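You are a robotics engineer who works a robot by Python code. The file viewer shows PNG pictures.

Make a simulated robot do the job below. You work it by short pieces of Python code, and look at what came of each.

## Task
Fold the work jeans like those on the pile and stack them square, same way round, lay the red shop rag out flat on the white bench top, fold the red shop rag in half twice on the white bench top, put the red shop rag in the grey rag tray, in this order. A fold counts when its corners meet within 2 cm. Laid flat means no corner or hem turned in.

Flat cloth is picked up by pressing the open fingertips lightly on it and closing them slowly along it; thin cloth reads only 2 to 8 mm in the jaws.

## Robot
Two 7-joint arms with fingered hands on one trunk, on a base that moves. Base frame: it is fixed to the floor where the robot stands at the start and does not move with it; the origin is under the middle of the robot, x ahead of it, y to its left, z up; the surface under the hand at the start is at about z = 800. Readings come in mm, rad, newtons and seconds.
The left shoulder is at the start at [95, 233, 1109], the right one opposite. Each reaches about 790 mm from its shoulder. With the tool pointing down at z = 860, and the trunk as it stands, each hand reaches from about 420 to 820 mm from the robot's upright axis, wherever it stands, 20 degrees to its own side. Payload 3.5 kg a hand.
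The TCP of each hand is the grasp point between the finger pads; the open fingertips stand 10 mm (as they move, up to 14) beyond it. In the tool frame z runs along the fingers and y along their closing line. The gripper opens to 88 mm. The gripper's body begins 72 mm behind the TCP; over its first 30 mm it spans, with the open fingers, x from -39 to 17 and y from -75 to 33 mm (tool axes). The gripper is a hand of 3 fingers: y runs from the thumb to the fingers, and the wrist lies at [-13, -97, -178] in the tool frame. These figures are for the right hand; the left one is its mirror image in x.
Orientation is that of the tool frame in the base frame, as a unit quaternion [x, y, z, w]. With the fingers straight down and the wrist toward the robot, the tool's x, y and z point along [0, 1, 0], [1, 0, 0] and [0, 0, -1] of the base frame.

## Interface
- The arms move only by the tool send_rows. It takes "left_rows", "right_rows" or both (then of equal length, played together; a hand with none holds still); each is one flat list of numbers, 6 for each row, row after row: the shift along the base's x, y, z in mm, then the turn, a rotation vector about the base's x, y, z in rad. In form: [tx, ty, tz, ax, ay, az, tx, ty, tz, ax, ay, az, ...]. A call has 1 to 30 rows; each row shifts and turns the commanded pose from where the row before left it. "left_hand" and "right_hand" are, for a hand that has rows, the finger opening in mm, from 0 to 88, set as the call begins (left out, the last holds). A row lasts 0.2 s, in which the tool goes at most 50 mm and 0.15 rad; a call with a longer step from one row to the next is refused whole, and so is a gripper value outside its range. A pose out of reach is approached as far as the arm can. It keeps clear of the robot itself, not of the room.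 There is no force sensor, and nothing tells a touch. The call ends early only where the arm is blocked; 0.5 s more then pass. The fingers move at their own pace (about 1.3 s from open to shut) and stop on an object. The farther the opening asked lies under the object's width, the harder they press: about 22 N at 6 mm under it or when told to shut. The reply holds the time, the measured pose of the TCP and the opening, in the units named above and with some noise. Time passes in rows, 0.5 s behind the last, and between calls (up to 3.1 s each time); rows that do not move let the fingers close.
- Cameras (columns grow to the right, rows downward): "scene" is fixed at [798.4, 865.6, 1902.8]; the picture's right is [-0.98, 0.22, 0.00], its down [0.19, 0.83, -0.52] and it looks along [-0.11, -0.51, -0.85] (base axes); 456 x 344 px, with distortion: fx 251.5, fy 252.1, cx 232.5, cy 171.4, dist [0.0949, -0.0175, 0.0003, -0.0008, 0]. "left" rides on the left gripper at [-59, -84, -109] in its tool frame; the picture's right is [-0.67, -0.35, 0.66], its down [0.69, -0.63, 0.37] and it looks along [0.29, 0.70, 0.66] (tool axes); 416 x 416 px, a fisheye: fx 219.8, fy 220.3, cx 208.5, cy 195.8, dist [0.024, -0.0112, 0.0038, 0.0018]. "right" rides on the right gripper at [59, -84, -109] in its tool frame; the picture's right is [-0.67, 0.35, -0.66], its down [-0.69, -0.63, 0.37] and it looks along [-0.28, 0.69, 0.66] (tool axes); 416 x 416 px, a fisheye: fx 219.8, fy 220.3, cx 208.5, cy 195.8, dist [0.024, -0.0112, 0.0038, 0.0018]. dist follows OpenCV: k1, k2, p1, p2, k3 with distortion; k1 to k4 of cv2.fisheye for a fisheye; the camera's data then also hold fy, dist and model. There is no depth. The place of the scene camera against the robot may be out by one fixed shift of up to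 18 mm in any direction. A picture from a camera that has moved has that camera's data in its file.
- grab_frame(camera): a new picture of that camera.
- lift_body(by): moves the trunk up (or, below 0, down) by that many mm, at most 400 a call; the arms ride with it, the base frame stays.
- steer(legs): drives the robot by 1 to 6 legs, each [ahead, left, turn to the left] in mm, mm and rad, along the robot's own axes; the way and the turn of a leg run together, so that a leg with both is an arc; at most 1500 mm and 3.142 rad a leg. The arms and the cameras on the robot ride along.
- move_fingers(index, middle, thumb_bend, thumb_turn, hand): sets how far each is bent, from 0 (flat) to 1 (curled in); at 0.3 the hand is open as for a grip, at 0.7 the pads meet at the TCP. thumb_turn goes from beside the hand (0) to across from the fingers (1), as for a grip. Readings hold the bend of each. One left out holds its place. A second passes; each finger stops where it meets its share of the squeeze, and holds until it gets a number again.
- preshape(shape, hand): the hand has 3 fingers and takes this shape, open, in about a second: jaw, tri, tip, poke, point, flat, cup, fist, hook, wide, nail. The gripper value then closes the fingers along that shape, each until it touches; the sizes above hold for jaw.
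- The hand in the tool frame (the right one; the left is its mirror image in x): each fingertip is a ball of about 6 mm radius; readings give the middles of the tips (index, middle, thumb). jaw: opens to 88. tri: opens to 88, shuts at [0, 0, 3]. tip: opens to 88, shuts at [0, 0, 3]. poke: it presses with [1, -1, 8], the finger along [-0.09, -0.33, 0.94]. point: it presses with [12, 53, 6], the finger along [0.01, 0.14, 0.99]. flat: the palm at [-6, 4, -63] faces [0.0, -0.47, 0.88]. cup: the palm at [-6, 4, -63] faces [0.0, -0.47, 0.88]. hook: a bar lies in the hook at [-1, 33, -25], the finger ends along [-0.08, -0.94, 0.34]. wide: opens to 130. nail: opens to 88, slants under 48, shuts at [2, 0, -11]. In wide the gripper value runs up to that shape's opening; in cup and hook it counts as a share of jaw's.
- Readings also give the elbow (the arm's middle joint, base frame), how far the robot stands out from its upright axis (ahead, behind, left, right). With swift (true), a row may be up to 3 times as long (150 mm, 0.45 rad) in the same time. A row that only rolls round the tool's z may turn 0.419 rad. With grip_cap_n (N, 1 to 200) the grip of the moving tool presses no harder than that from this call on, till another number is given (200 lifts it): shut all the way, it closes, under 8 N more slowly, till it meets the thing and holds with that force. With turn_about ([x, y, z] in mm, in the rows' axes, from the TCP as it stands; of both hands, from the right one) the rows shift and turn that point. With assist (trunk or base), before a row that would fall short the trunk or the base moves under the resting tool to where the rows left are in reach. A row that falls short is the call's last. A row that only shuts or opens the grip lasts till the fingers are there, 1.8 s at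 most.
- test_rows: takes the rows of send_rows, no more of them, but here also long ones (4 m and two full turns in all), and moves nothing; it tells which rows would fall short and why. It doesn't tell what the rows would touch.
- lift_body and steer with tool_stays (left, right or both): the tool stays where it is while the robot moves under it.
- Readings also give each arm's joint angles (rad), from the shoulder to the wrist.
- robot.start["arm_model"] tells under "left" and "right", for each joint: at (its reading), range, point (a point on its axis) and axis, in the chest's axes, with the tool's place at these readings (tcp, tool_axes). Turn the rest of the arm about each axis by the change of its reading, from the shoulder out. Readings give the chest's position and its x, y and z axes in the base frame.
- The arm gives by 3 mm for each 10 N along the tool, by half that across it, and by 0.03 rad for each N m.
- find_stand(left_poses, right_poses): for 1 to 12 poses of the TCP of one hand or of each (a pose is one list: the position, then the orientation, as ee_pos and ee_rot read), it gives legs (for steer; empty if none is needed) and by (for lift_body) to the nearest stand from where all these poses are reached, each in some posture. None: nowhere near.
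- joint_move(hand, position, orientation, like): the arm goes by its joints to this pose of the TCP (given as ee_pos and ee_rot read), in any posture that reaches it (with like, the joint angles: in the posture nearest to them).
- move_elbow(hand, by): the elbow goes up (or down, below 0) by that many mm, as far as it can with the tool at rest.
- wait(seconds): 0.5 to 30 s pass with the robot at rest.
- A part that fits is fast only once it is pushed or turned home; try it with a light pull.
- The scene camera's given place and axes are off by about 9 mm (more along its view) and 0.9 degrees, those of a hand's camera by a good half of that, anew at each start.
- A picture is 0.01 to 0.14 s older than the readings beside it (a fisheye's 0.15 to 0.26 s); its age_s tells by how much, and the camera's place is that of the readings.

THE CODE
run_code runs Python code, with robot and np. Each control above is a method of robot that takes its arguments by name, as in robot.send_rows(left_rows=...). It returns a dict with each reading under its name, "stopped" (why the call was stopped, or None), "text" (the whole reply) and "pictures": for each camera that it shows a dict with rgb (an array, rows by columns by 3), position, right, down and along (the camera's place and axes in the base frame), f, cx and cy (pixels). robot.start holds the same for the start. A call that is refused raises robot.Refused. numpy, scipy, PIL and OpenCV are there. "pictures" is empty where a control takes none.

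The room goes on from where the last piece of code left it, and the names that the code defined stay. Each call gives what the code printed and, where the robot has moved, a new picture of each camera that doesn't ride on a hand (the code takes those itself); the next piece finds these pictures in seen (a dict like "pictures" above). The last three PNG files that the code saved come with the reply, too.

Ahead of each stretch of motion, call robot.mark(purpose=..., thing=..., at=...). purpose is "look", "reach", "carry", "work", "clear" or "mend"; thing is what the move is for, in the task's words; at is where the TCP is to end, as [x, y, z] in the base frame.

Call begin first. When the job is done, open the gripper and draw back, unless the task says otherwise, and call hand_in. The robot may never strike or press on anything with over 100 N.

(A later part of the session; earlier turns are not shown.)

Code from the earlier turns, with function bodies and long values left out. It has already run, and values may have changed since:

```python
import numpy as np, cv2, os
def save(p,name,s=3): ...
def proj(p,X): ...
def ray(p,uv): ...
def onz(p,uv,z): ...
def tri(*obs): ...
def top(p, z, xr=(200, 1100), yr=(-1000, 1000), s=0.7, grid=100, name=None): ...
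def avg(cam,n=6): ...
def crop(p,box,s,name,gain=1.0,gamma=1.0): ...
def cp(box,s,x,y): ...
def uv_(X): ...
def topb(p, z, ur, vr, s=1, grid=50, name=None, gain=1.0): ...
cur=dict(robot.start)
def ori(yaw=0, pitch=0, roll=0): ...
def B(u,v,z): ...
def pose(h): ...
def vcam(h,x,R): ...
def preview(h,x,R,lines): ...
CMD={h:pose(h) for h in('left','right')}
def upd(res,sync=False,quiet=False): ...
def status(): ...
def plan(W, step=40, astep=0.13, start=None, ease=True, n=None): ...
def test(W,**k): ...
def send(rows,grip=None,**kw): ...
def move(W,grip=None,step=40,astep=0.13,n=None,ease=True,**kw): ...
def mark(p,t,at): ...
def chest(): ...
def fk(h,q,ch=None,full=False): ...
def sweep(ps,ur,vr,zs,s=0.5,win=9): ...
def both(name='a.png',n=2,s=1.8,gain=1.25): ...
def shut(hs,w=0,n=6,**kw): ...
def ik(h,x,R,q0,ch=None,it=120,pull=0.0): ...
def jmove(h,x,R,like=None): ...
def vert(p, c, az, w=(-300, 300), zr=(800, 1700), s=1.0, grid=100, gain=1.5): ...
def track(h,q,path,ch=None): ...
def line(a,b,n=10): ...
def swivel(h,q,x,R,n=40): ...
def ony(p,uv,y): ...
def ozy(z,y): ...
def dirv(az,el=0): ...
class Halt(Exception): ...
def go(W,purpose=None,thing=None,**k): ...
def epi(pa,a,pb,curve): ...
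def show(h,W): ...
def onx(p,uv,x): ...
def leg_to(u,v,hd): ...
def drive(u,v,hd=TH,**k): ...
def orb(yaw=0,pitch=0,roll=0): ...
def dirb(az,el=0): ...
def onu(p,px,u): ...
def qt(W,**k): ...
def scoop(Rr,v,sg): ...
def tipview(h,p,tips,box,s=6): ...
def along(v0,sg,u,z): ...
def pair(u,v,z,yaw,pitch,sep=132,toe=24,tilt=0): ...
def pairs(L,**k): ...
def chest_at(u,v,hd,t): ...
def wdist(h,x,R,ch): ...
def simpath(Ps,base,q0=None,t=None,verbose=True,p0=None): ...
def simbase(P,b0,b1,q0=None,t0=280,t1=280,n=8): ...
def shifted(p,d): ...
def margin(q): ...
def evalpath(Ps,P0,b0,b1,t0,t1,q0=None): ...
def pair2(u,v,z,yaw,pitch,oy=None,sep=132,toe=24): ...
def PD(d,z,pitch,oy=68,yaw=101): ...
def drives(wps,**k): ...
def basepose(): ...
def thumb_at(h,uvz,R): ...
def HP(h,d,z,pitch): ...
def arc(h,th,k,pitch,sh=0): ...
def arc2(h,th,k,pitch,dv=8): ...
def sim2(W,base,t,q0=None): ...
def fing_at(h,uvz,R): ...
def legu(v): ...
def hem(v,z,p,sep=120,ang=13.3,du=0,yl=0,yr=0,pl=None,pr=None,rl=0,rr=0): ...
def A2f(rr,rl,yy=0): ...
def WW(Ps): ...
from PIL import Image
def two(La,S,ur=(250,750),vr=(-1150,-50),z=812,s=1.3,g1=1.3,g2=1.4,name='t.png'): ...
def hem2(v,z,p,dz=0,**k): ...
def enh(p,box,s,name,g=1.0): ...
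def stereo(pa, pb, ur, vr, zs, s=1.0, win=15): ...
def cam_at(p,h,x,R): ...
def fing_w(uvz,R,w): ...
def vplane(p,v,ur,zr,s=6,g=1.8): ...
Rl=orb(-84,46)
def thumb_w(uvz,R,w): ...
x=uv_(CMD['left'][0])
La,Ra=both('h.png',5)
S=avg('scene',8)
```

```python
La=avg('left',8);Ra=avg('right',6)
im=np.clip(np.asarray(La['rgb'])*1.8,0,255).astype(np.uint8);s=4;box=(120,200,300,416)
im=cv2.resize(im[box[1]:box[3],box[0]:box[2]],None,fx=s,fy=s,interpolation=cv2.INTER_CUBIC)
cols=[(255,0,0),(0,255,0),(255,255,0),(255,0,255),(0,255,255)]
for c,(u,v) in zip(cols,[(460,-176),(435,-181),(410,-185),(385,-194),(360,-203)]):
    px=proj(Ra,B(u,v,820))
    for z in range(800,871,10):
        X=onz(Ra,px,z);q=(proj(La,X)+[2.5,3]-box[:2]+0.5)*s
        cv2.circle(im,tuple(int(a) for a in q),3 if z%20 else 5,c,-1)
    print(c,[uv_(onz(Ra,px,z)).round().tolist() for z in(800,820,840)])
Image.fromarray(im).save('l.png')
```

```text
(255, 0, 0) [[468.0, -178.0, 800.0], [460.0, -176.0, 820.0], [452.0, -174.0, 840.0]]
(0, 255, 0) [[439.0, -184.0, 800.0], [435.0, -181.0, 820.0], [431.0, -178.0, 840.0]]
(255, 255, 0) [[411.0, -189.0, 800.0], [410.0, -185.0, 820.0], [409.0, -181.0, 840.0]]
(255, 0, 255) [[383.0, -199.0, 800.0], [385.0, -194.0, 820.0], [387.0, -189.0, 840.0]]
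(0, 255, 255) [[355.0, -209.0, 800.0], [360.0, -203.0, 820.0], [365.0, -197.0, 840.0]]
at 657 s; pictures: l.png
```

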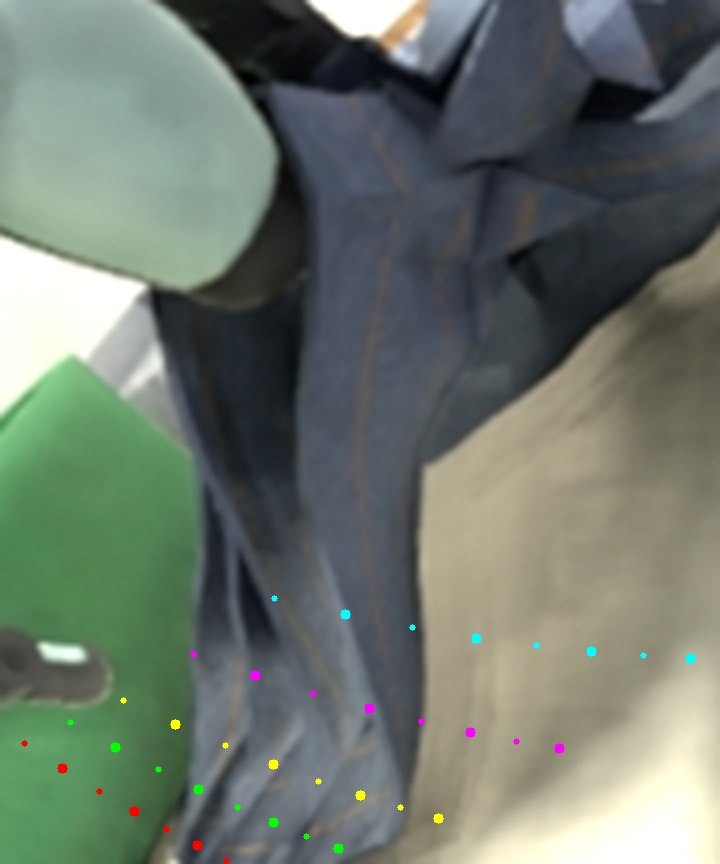

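```python
Rl=orb(-74,40,20);Rr=orb(98,-50,22)
Wq={'left':[(B(342,-244,902),orb(-78,41,12)),(B(340,-240,908),Rl)],'right':[(fing_w((440,-140,816),orb(96,-50,12),44),orb(96,-50,12)),(fing_w((392,-150,811),Rr,44),Rr)]}
W2={'left':[(B(340,-240,908),Rl)]*2,'right':[(fing_w((396,-220,810),Rr,44),Rr),(fing_w((450,-212,850),orb(98,-48,8),44),orb(98,-48,8))]}
print(qt({h:Wq[h]+W2[h] for h in Wq},step=14))
go(Wq,'reach','work jeans',step=14)
La,Ra=both('h.png',5)
```

```text
every row is in reach
at 659 s; pictures: scene, h.png
```

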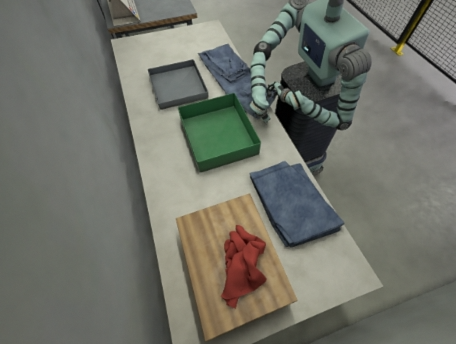

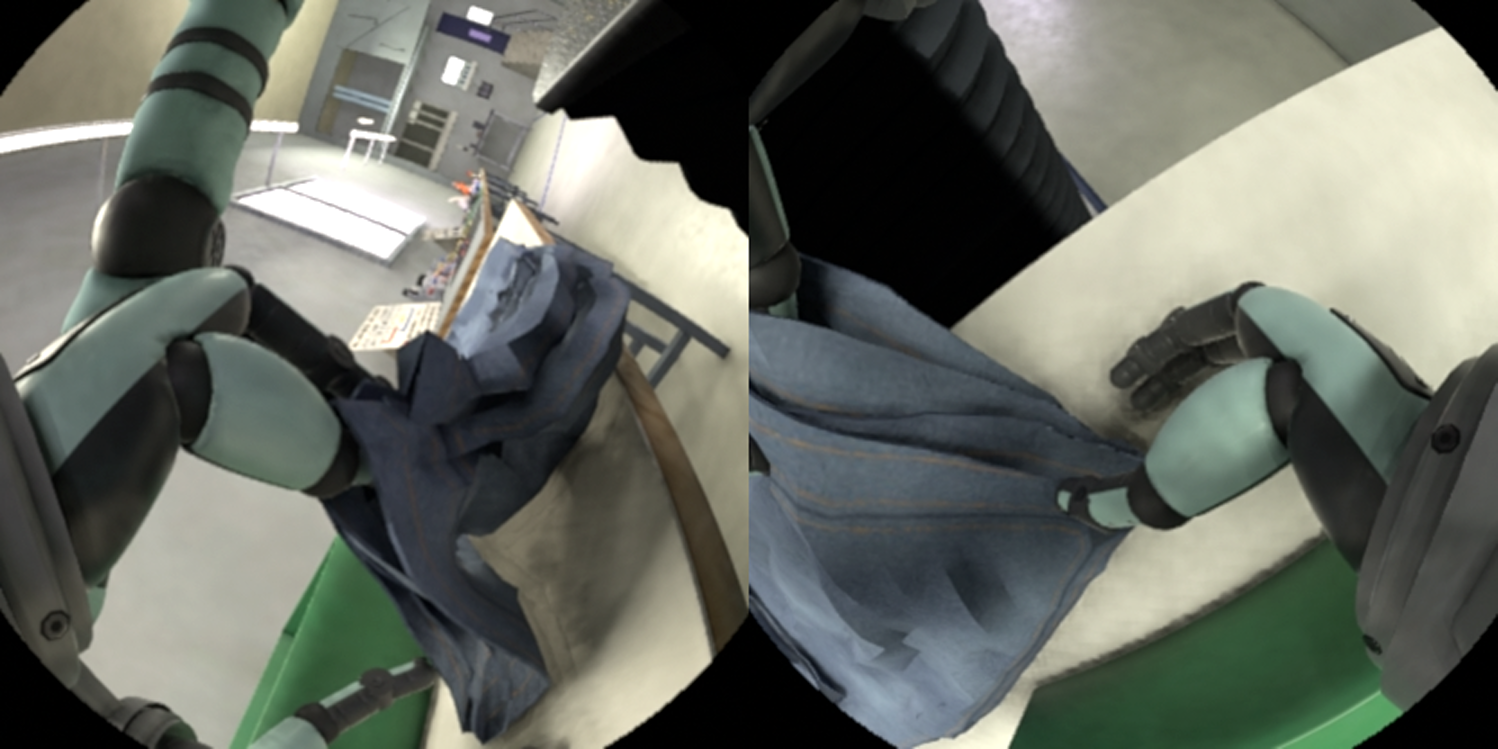

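```python
La=avg('left',8);Ra=avg('right',6)
def dots(pxs,zs,box,s=4,name='l.png',off=(2.5,3)):
    im=np.clip(np.asarray(La['rgb'])*1.8,0,255).astype(np.uint8)
    im=cv2.resize(im[box[1]:box[3],box[0]:box[2]],None,fx=s,fy=s,interpolation=cv2.INTER_CUBIC)
    for c,px in zip(cols+[(255,255,255),(255,128,0)],pxs):
        for z in zs:
            X=onz(Ra,px,z);q=(proj(La,X)+off-box[:2]+0.5)*s
            cv2.circle(im,tuple(int(a) for a in q),3 if z%20 else 5,c,-1)
        print(c,px,[uv_(onz(Ra,px,z)).round().astype(int).tolist() for z in(800,820,840,860)])
    Image.fromarray(im).save(name)
dots([(205,246),(175,227),(150,208),(120,189)],range(800,881,10),(150,230,330,416),5)
print([proj(La,pose('right')[0]+pose('right')[1].apply(f)).round(1) for f in cur['right_fingertips']],[uv_(pose('right')[0]+pose('right')[1].apply(f)).round() for f in cur['right_fingertips']])
enh(Ra,(40,150,260,340),4.5,'r.png',0.85)
```

```text
(255, 0, 0) (205, 246) [[410, -177, 800], [409, -173, 820], [407, -168, 840], [405, -164, 860]]
(0, 255, 0) (175, 227) [[383, -189, 800], [384, -184, 820], [385, -178, 840], [386, -172, 860]]
(255, 255, 0) (150, 208) [[357, -199, 800], [361, -192, 820], [365, -185, 840], [369, -178, 860]]
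(255, 0, 255) (120, 189) [[326, -214, 800], [334, -205, 820], [341, -197, 840], [348, -188, 860]]
[array([286.4, 412.8]), array([282.4, 415.2]), array([231.9, 366.5])] [array([ 388., -153.,  813.]), array([ 401., -153.,  807.]), array([ 414., -188.,  851.])]
at 659 s; pictures: l.png, r.png
```

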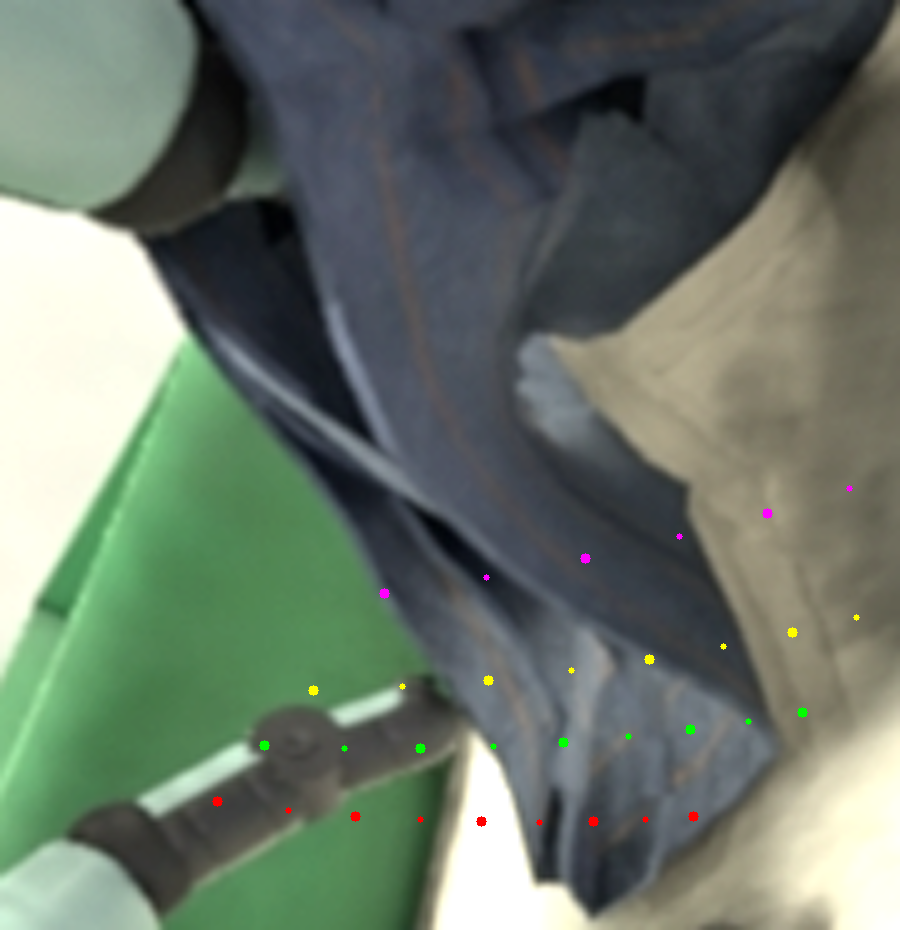

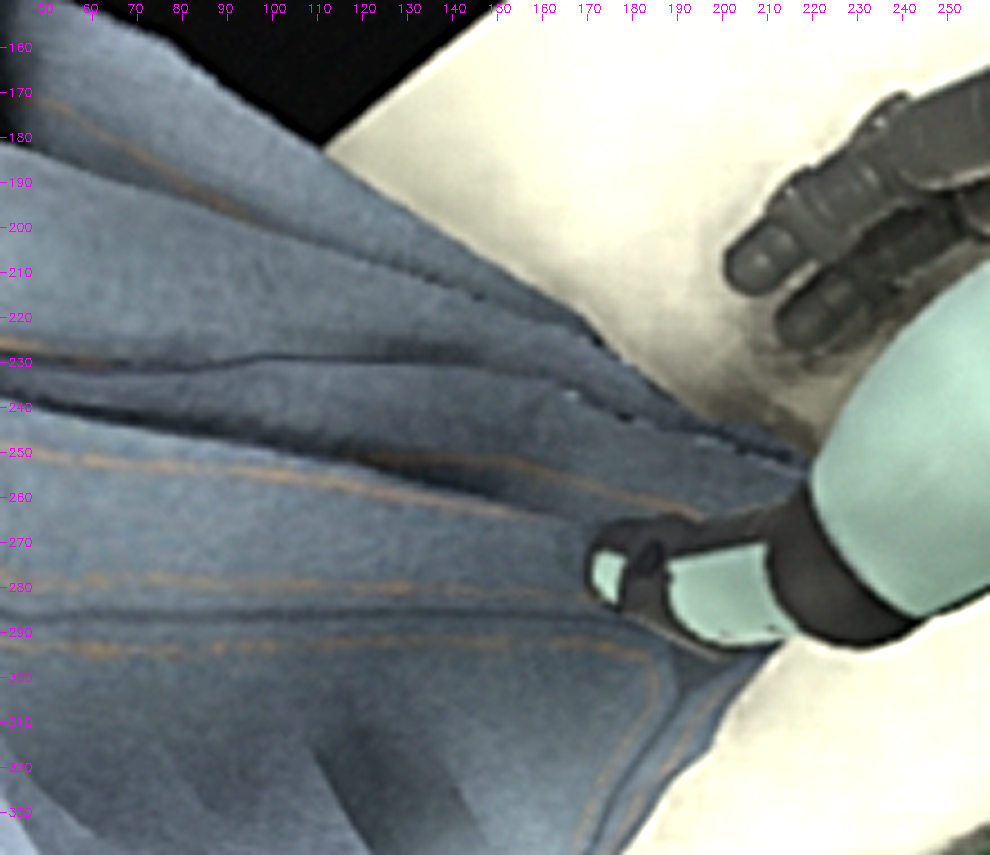

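```python
Rr=orb(98,-50,38);R2=orb(98,-48,25);R3=orb(98,-46,12)
Wq={'right':[(fing_w((352,-160,815),Rr,68),Rr),(fing_w((356,-190,814),Rr,68),Rr),(fing_w((360,-225,814),Rr,68),Rr)]}
W2={'right':[(fing_w((405,-224,836),R2,68),R2),(fing_w((452,-218,862),R3,68),R3)]}
print(qt({'right':Wq['right']+W2['right']},step=14))
go(Wq,'reach','work jeans',grip={'right':68},step=12,astep=0.09)
La,Ra=both('h.png',4)
```

```text
every row is in reach
at 661 s; pictures: scene, h.png
```

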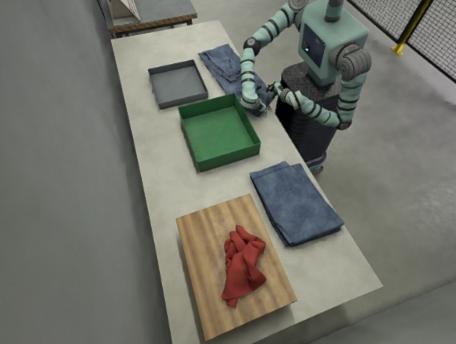

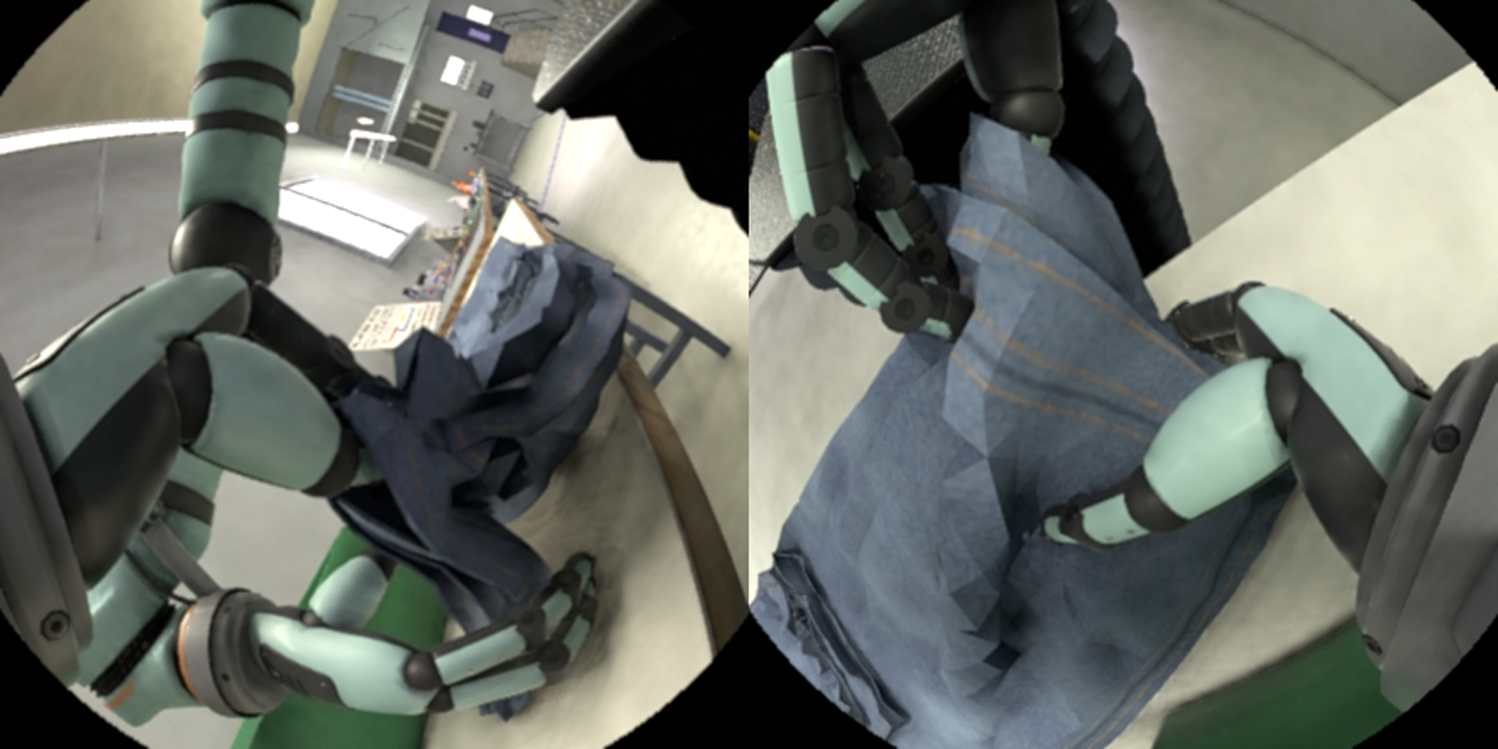

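```python
W2={'right':[(fing_w((400,-222,840),R2,68),R2),(fing_w((450,-216,868),R3,68),R3)]}
go(W2,'work','work jeans',step=12,astep=0.09)
La,Ra=both('h.png',4);status()
```

```text
left [ 369.4 -196.3  909.5] bench [ 339.8 -244.   909.5] w 0.0 err [ 0.3 -4.   1.5] 0.003 elbow [34.4, 58.0, 861.5] q [-0.04  0.26 -0.41  2.37  1.37 -1.18 -0.76]
right [ 486.3 -179.7  899.1] bench [ 457.8 -243.2  899.1] w 67.3 err [ 0.2 -2.5  0.5] 0.003 elbow [464.7, -388.3, 1127.6] q [ 1.56  0.3  -1.38  1.28  2.28 -2.03  0.28]
t 663.9 base [61.0, -246.6, 0.174] trunk [-239.0, 215.0] chest [74.0, -243.7, 1161.7]
at 664 s; pictures: scene, h.png
```

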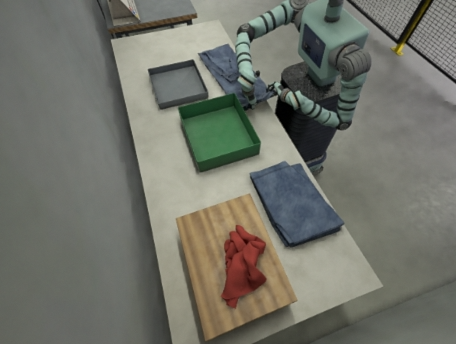

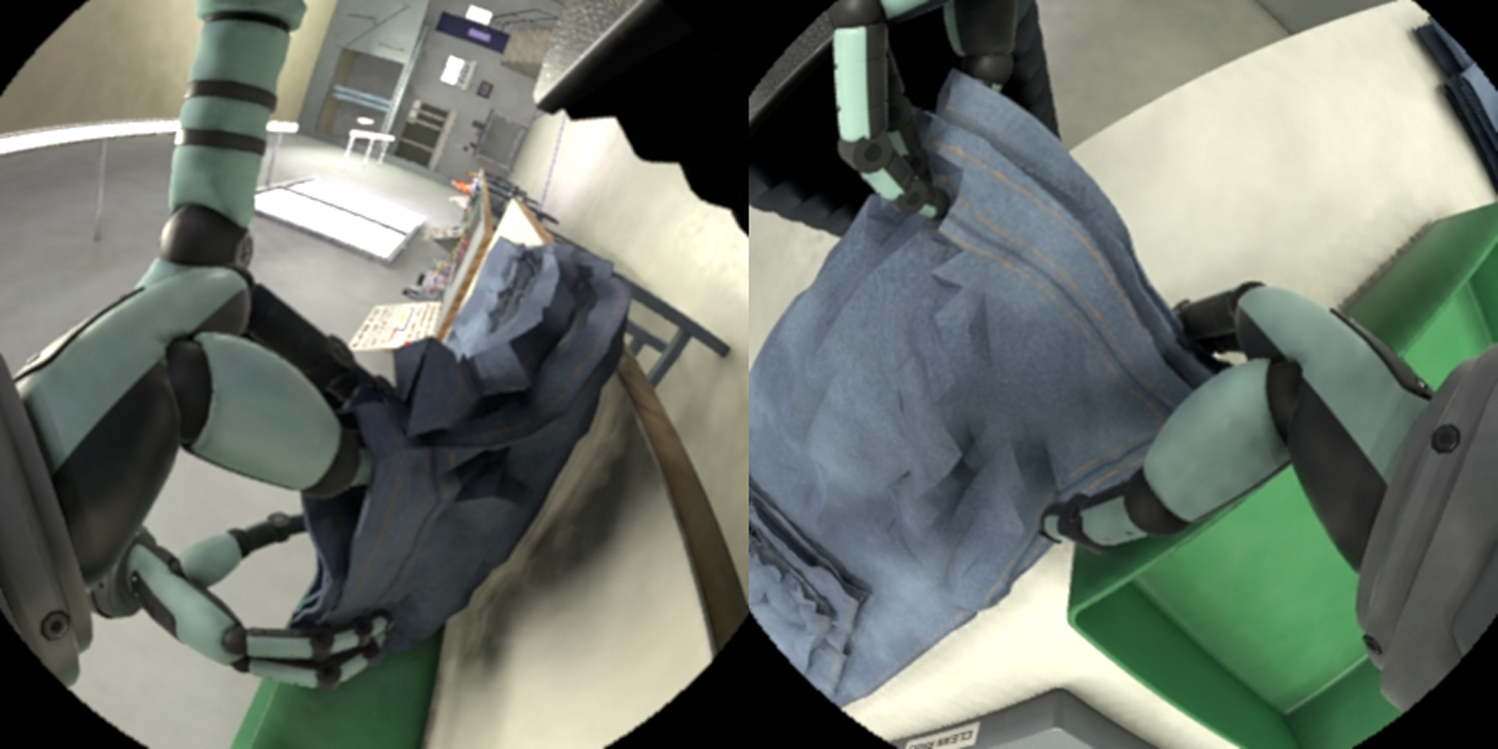

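```python
yv=CMD['right'][1].apply([0,1,0])
send({'right':np.array([np.r_[yv*4.5,0,0,0]]*6+[np.zeros(6)]*4)},grip={'right':0},grip_cap_n=14)
status()
La,Ra=both('h.png',4)
topb(Ra,885,(270,540),(-380,-140),3.5,20,'t.png',1.5);
```

```text
left [ 369.3 -196.2  909.5] bench [ 339.7 -243.9  909.5] w 0.0 err [ 0.2 -3.9  1.5] 0.004 elbow [34.4, 58.0, 861.5] q [-0.04  0.26 -0.41  2.37  1.37 -1.18 -0.76]
right [ 476.9 -163.   879. ] bench [ 450.8 -225.4  879. ] w 2.6 err [-0.2 -2.7 -0.6] 0.004 elbow [452.5, -367.6, 1114.9] q [ 1.53  0.23 -1.39  1.22  2.23 -2.    0.27]
t 666.5 base [61.0, -246.5, 0.174] trunk [-239.0, 215.0] chest [74.0, -243.6, 1161.7]
at 667 s; pictures: scene, h.png, t.png
```

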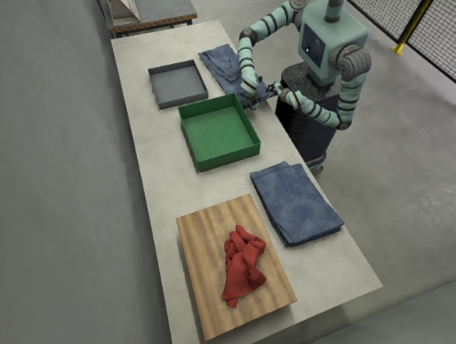

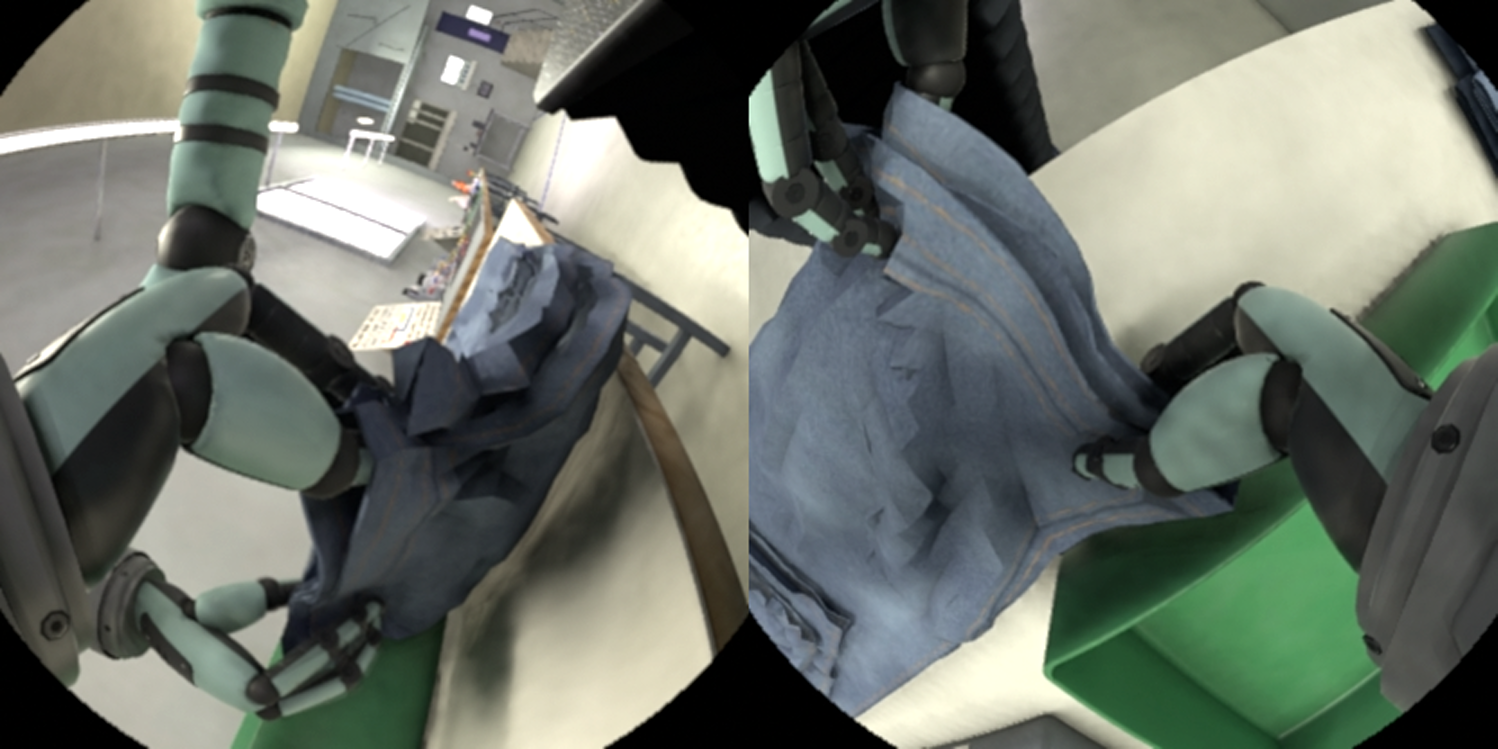

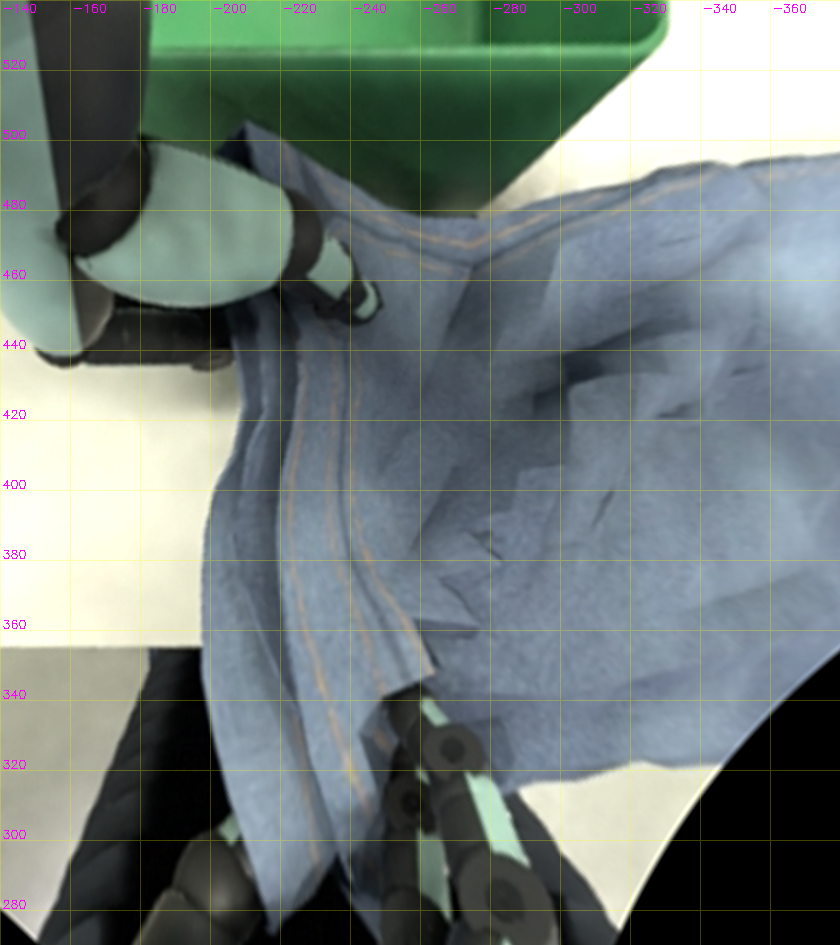

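```python
def band(u,v,z,p,ang=10,sep=117,rl=8,rr=0,pl=None,pr=None,dl=0):
    # p>0: fingers point left
    n=np.array([np.cos(np.radians(ang)),np.sin(np.radians(ang))]);c=np.array([u,v]);l=c-n*sep/2;r=c+n*sep/2
    return {'left':(B(l[0],l[1]-dl,z),orb(-90+ang,-p if pl is None else pl,rl)),'right':(B(r[0],r[1],z),orb(90+ang,p if pr is None else pr,-rr))}
F1=[band(415,-318,965,-30,rl=12,rr=-4),band(450,-405,1070,-15,rl=8,rr=4)]
b0=basepose();q=simpath(F1,b0,t=65);print(qt(WW(F1)))
b1=(40,-545,2.3);d=np.array(b1[:2])-np.array(b0[:2])
P=band(450+d[0],-405+d[1],1070,-15,rl=8,rr=4)
for b2 in[(40,-860,8),(40,-830,8),(40,-800,10)]:
    print(b2);q2=simbase(P,b1,b2,q,65,65)
    simpath([band(505,-775,1010,12,rr=10),band(527,-828,900,28,rr=10),band(530,-836,850,35,rr=8,dl=8)],b2,q0=q2,t=65)
```

```text
left [ 357. -328.  965.] [ 0.39  0.06 -0.55  2.27  1.21 -1.57 -0.08] 0 0.0 wd 294 elb [170. -12. 874.]
left [ 392. -415. 1070.] [ 1.05 -0.15 -0.51  1.9   1.36 -2.01  0.55] 0 0.0 wd 380 elb [ 309. -110.  990.]
right [ 473. -308.  965.] [ 1.48  0.7  -1.15  1.68  2.21 -1.89  0.17] 0 0.0 wd 435 elb [ 395. -566. 1150.]
right [ 508. -395. 1070.] [ 1.42  1.05 -0.85  1.74  2.41 -1.86 -0.11] 0 0.0 wd 421 elb [ 351. -661. 1181.]
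every row is in reach
(40, -860, 8)
 base-> left [ 0.78  0.49 -0.    2.22  2.26 -2.2   0.39] 0 0.0 wd 304 elb [ 256. -477.  972.] wr [ 373. -572. 1217.]
 base-> right [ 1.75  0.3  -1.02  1.12  2.13 -1.73  0.09] 0 0.0 wd 526 elb [ 430. -996. 1200.] wr [ 527. -734. 1267.]
left [ 447. -785. 1010.] [ 1.08  0.39 -0.52  1.97  1.98 -2.34  0.64] 0 0.0 wd 366 elb [ 323. -532. 1022.]
left [ 469. -838.  900.] [ 1.05  0.13 -0.75  1.62  1.61 -2.35  0.54] 0 0.0 wd 444 elb [ 316. -612.  990.]
left [ 472. -854.  850.] [ 1.04  0.02 -0.83  1.41  1.43 -2.27  0.46] 0 0.0 wd 483 elb [ 310. -644.  984.]
right [ 563. -765. 1010.] [ 1.24  0.57 -0.74  1.48  1.96 -1.35 -0.36] 0 0.0 wd 469 elb [  424. -1129.  1079.]
right [ 585. -818.  900.] [ 0.89  0.51 -0.54  1.27  2.16 -1.31 -0.97] 0 0.0 wd 507 elb [  373. -1151.   989.]
right [ 588. -826.  850.] [ 0.85  0.41 -0.47  1.03  2.31 -1.41 -1.21] 0 0.0 wd 543 elb [  362. -1130.   969.]
(40, -830, 8)
 base-> left [ 0.82  0.43 -0.07  2.23  2.17 -2.18  0.44] 0 0.0 wd 300 elb [ 268. -467.  971.] wr [ 373. -572. 1217.]
 base-> right [ 1.71  0.4  -1.02  1.26  2.15 -1.74  0.13] 0 0.0 wd 507 elb [ 437. -998. 1196.] wr [ 527. -734. 1267.]
left [ 447. -785. 1010.] [ 1.12  0.32 -0.57  1.93  1.93 -2.33  0.66] 0 0.0 wd 376 elb [ 331. -526. 1024.]
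left [ 469. -838.  900.] [ 1.09  0.06 -0.78  1.54  1.56 -2.3   0.53] 0 0.0 wd 460 elb [ 321. -606.  998.]
left [ 472. -854.  850.] [ 1.09 -0.05 -0.86  1.31  1.4  -2.21  0.44] 0 0.0 wd 500 elb [ 314. -639.  994.]
right [ 563. -765. 1010.] [ 1.19  0.64 -0.7   1.54  2.   -1.37 -0.38] 0 0.0 wd 459 elb [  418. -1123.  1075.]
right [ 585. -818.  900.] [ 0.86  0.56 -0.5   1.3   2.21 -1.36 -0.98] 0 0.0 wd 502 elb [  366. -1140.   988.]
right [ 588. -826.  850.] [ 0.81  0.47 -0.44  1.06  2.35 -1.46 -1.2 ] 0 0.0 wd 539 elb [  357. -1119.   968.]
(40, -800, 10)
 base-> left [ 0.87  0.34 -0.17  2.2   2.07 -2.17  0.45] 0 0.0 wd 308 elb [ 273. -460.  972.] wr [ 373. -572. 1217.]
 base-> right [ 1.66  0.54 -1.01  1.42  2.17 -1.74  0.17] 0 0.0 wd 481 elb [  450. -1001.  1193.] wr [ 527. -734. 1267.]
left [ 447. -785. 1010.] [ 1.16  0.2  -0.61  1.84  1.86 -2.31  0.65] 0 0.0 wd 396 elb [ 330. -524. 1028.]
left [ 469. -838.  900.] [ 1.15 -0.06 -0.8   1.4   1.49 -2.23  0.48] 0 0.0 wd 484 elb [ 317. -604. 1010.]
left [ 472. -854.  850.] [ 1.17 -0.17 -0.88  1.14  1.34 -2.1   0.38] 0 0.0 wd 525 elb [ 309. -638. 1012.]
right [ 563. -765. 1010.] [ 1.11  0.76 -0.65  1.63  2.04 -1.39 -0.38] 0 0.0 wd 441 elb [  416. -1121.  1073.]
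right [ 585. -818.  900.] [ 0.78  0.66 -0.45  1.37  2.26 -1.38 -0.98] 0 0.0 wd 492 elb [  362. -1134.   987.]
right [ 588. -826.  850.] [ 0.74  0.56 -0.4   1.13  2.4  -1.49 -1.19] 0 0.0 wd 531 elb [  354. -1112.   966.]
at 667 s; pictures: scene
```

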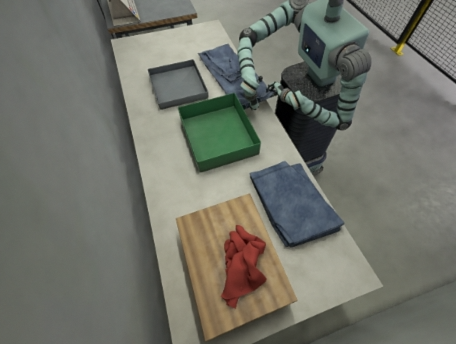

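```python
go(WW(F1),'work','work jeans',step=25,grip_cap_n=14)
La,Ra=both('h.png',4);S=avg('scene',6)
crop(S,(170,20,300,130),7,'s.png',1.3)
topb(La,816,(250,660),(-950,-350),2,50,'t.png',1.5);
```

```text
at 671 s; pictures: scene, h.png, s.png, t.png
```

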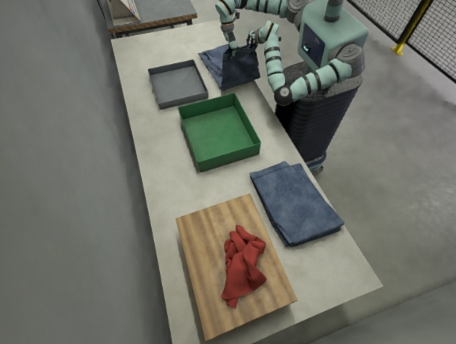

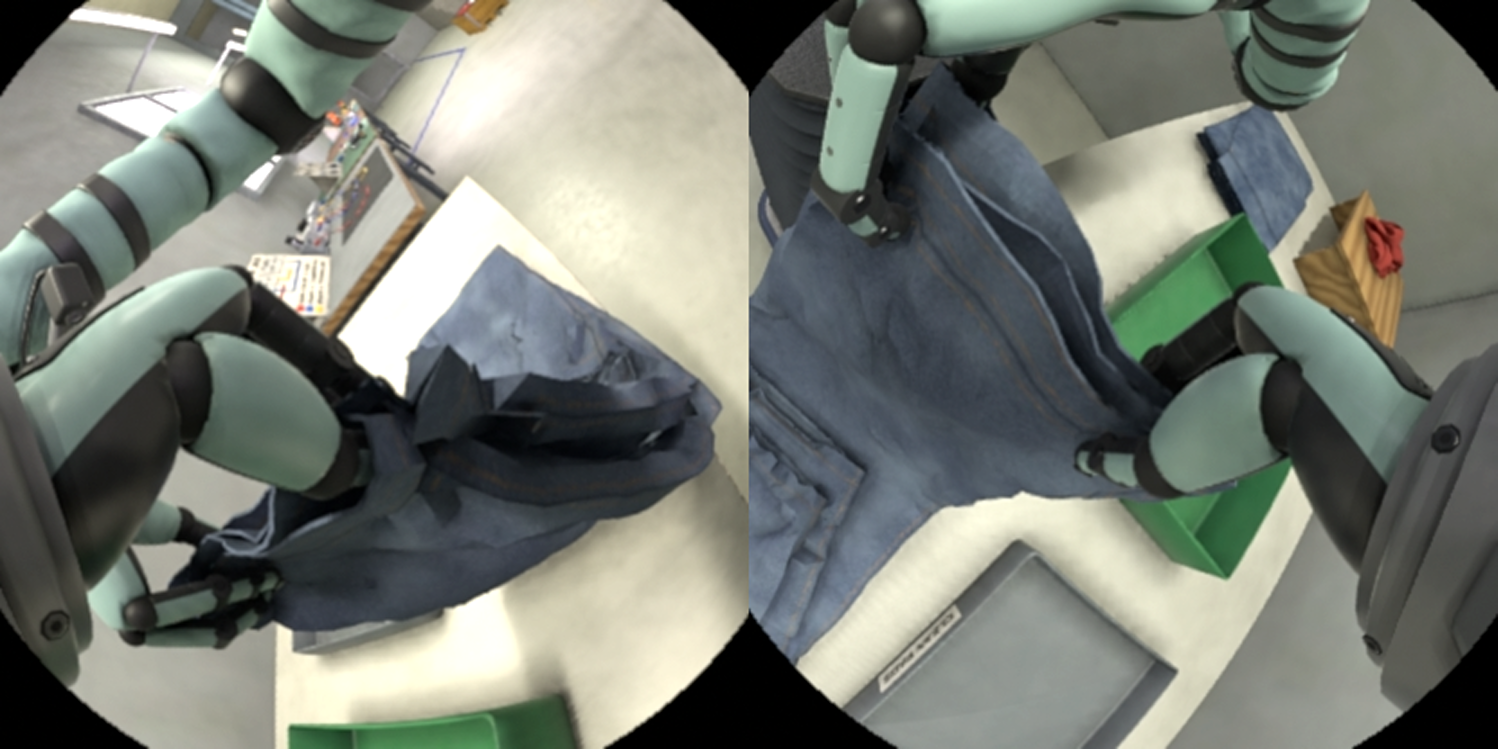

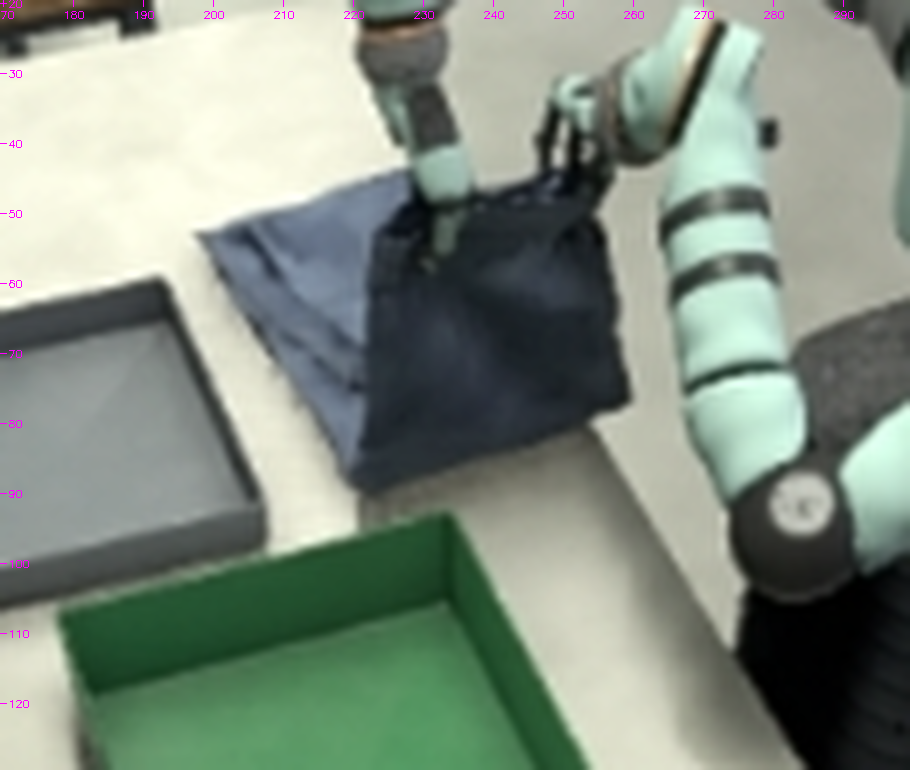

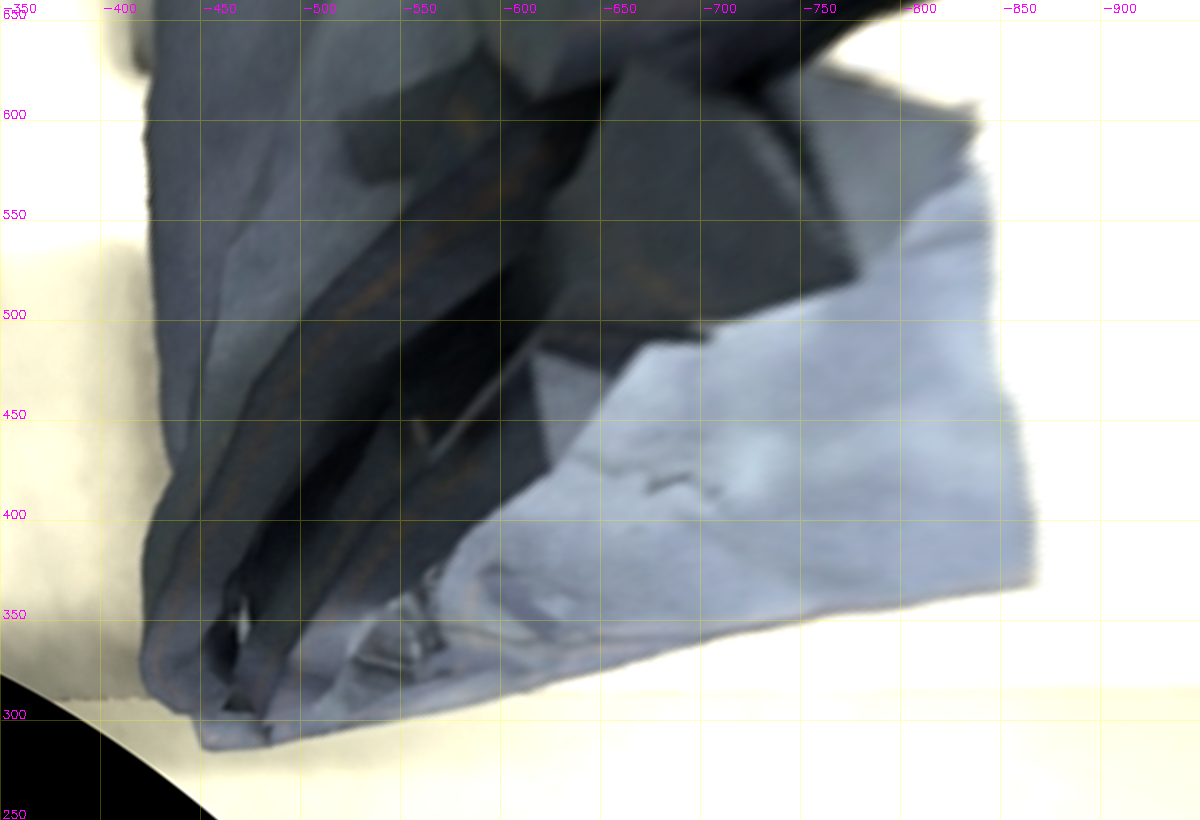

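```python
Ra=avg('right',6);S=avg('scene',10)
a=topb(Ra,816,(250,660),(-950,-350),1.6,50,None,1.5);b=topb(S,816,(250,660),(-950,-350),1.6,50,None,1.5)
Image.fromarray(np.vstack([np.asarray(a),np.asarray(b)])).save('t.png')
```

```text
at 671 s; pictures: t.png
```

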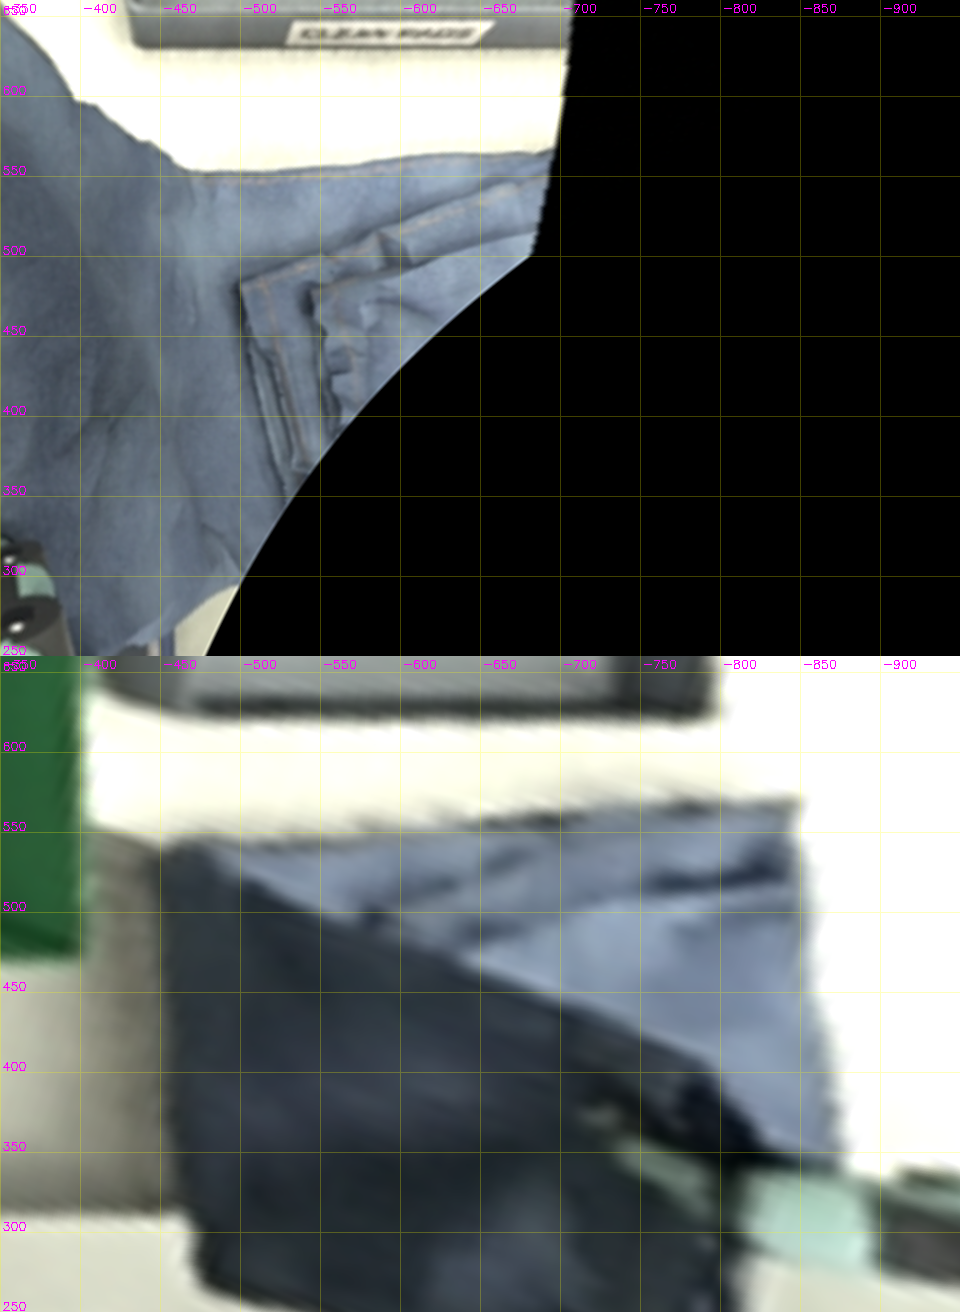

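```python
mark('work','work jeans',B(471,-837,850))
r=drives([(40,-530,2.3)])
La,Ra=both('h.png',2)
r=drives([(40,-815,8)],tool_stays='both');status()
S=avg('scene',6);crop(S,(170,0,300,130),7,'s.png',1.3)
```

```text
base at [  41. -530.] hd 2.0 []
base at [  40. -809.] hd 8.0 []
left [ 490.9 -632.8 1071.4] bench [ 401.7 -692.9 1071.4] w 0.0 err [0. 0. 0.] 0.0 elbow [293.3, -311.9, 1063.9] q [ 0.93  0.9  -0.38  2.27  2.05 -1.49  0.16]
right [ 602.  -598.4 1069.2] bench [ 516.4 -673.7 1069.2] w 0.0 err [0. 0. 0.] 0.0 elbow [567.0, -926.0, 1202.8] q [ 1.72  0.43 -1.04  1.31  2.16 -1.72  0.15]
t 680.2 base [147.7, -796.0, 0.274] trunk [-239.0, 215.0] chest [158.8, -795.6, 1163.1]
at 680 s; pictures: scene, h.png, s.png
```

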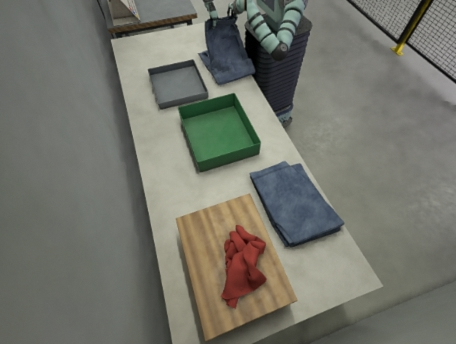

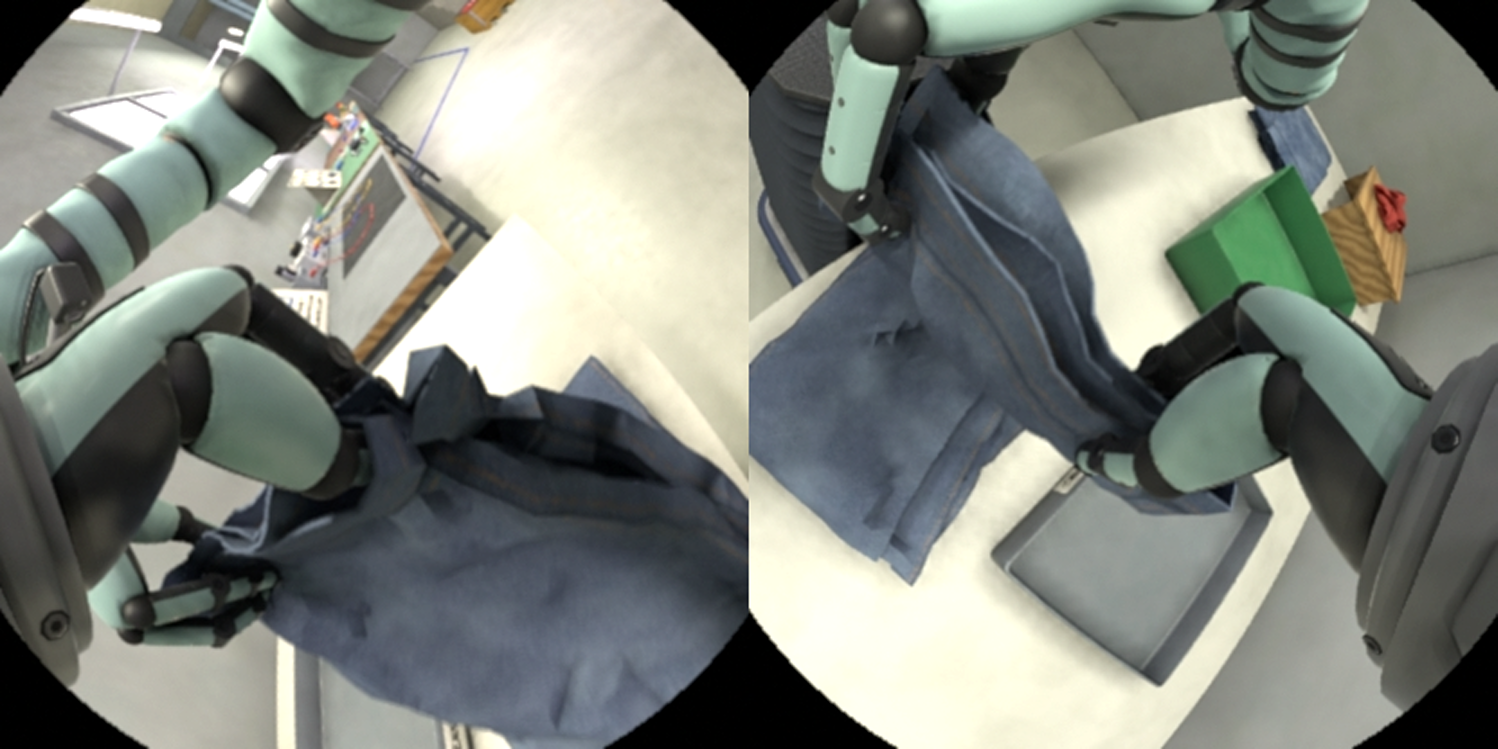

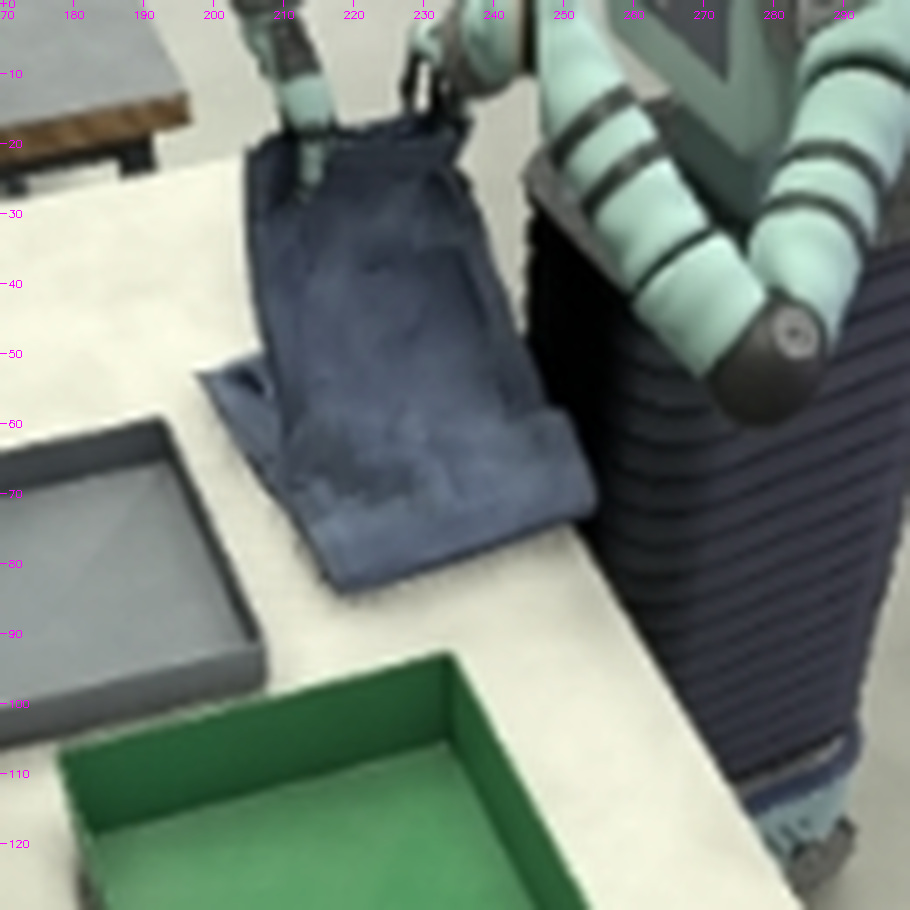

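```python
status()
print(basepose())
La,Ra=both('hands.png',3)
S=avg('scene',3)
crop(S,(180,100,456,344),4,'sc.png',1.3)
```

```text
left [ 490.9 -632.8 1071.4] bench [ 401.7 -692.9 1071.4] w 0.0 err [0. 0. 0.] 0.0 elbow [293.3, -311.9, 1063.9] q [ 0.93  0.9  -0.38  2.27  2.05 -1.49  0.16]
right [ 602.  -598.4 1069.2] bench [ 516.4 -673.7 1069.2] w 0.0 err [0. 0. 0.] 0.0 elbow [567.0, -926.0, 1202.8] q [ 1.72  0.43 -1.04  1.31  2.16 -1.72  0.15]
t 680.2 base [147.7, -796.0, 0.274] trunk [-239.0, 215.0] chest [158.8, -795.6, 1163.1]
(np.float64(39.7), np.float64(-808.6), np.float64(7.999043586584558))
at 680 s; pictures: hands.png, sc.png
```

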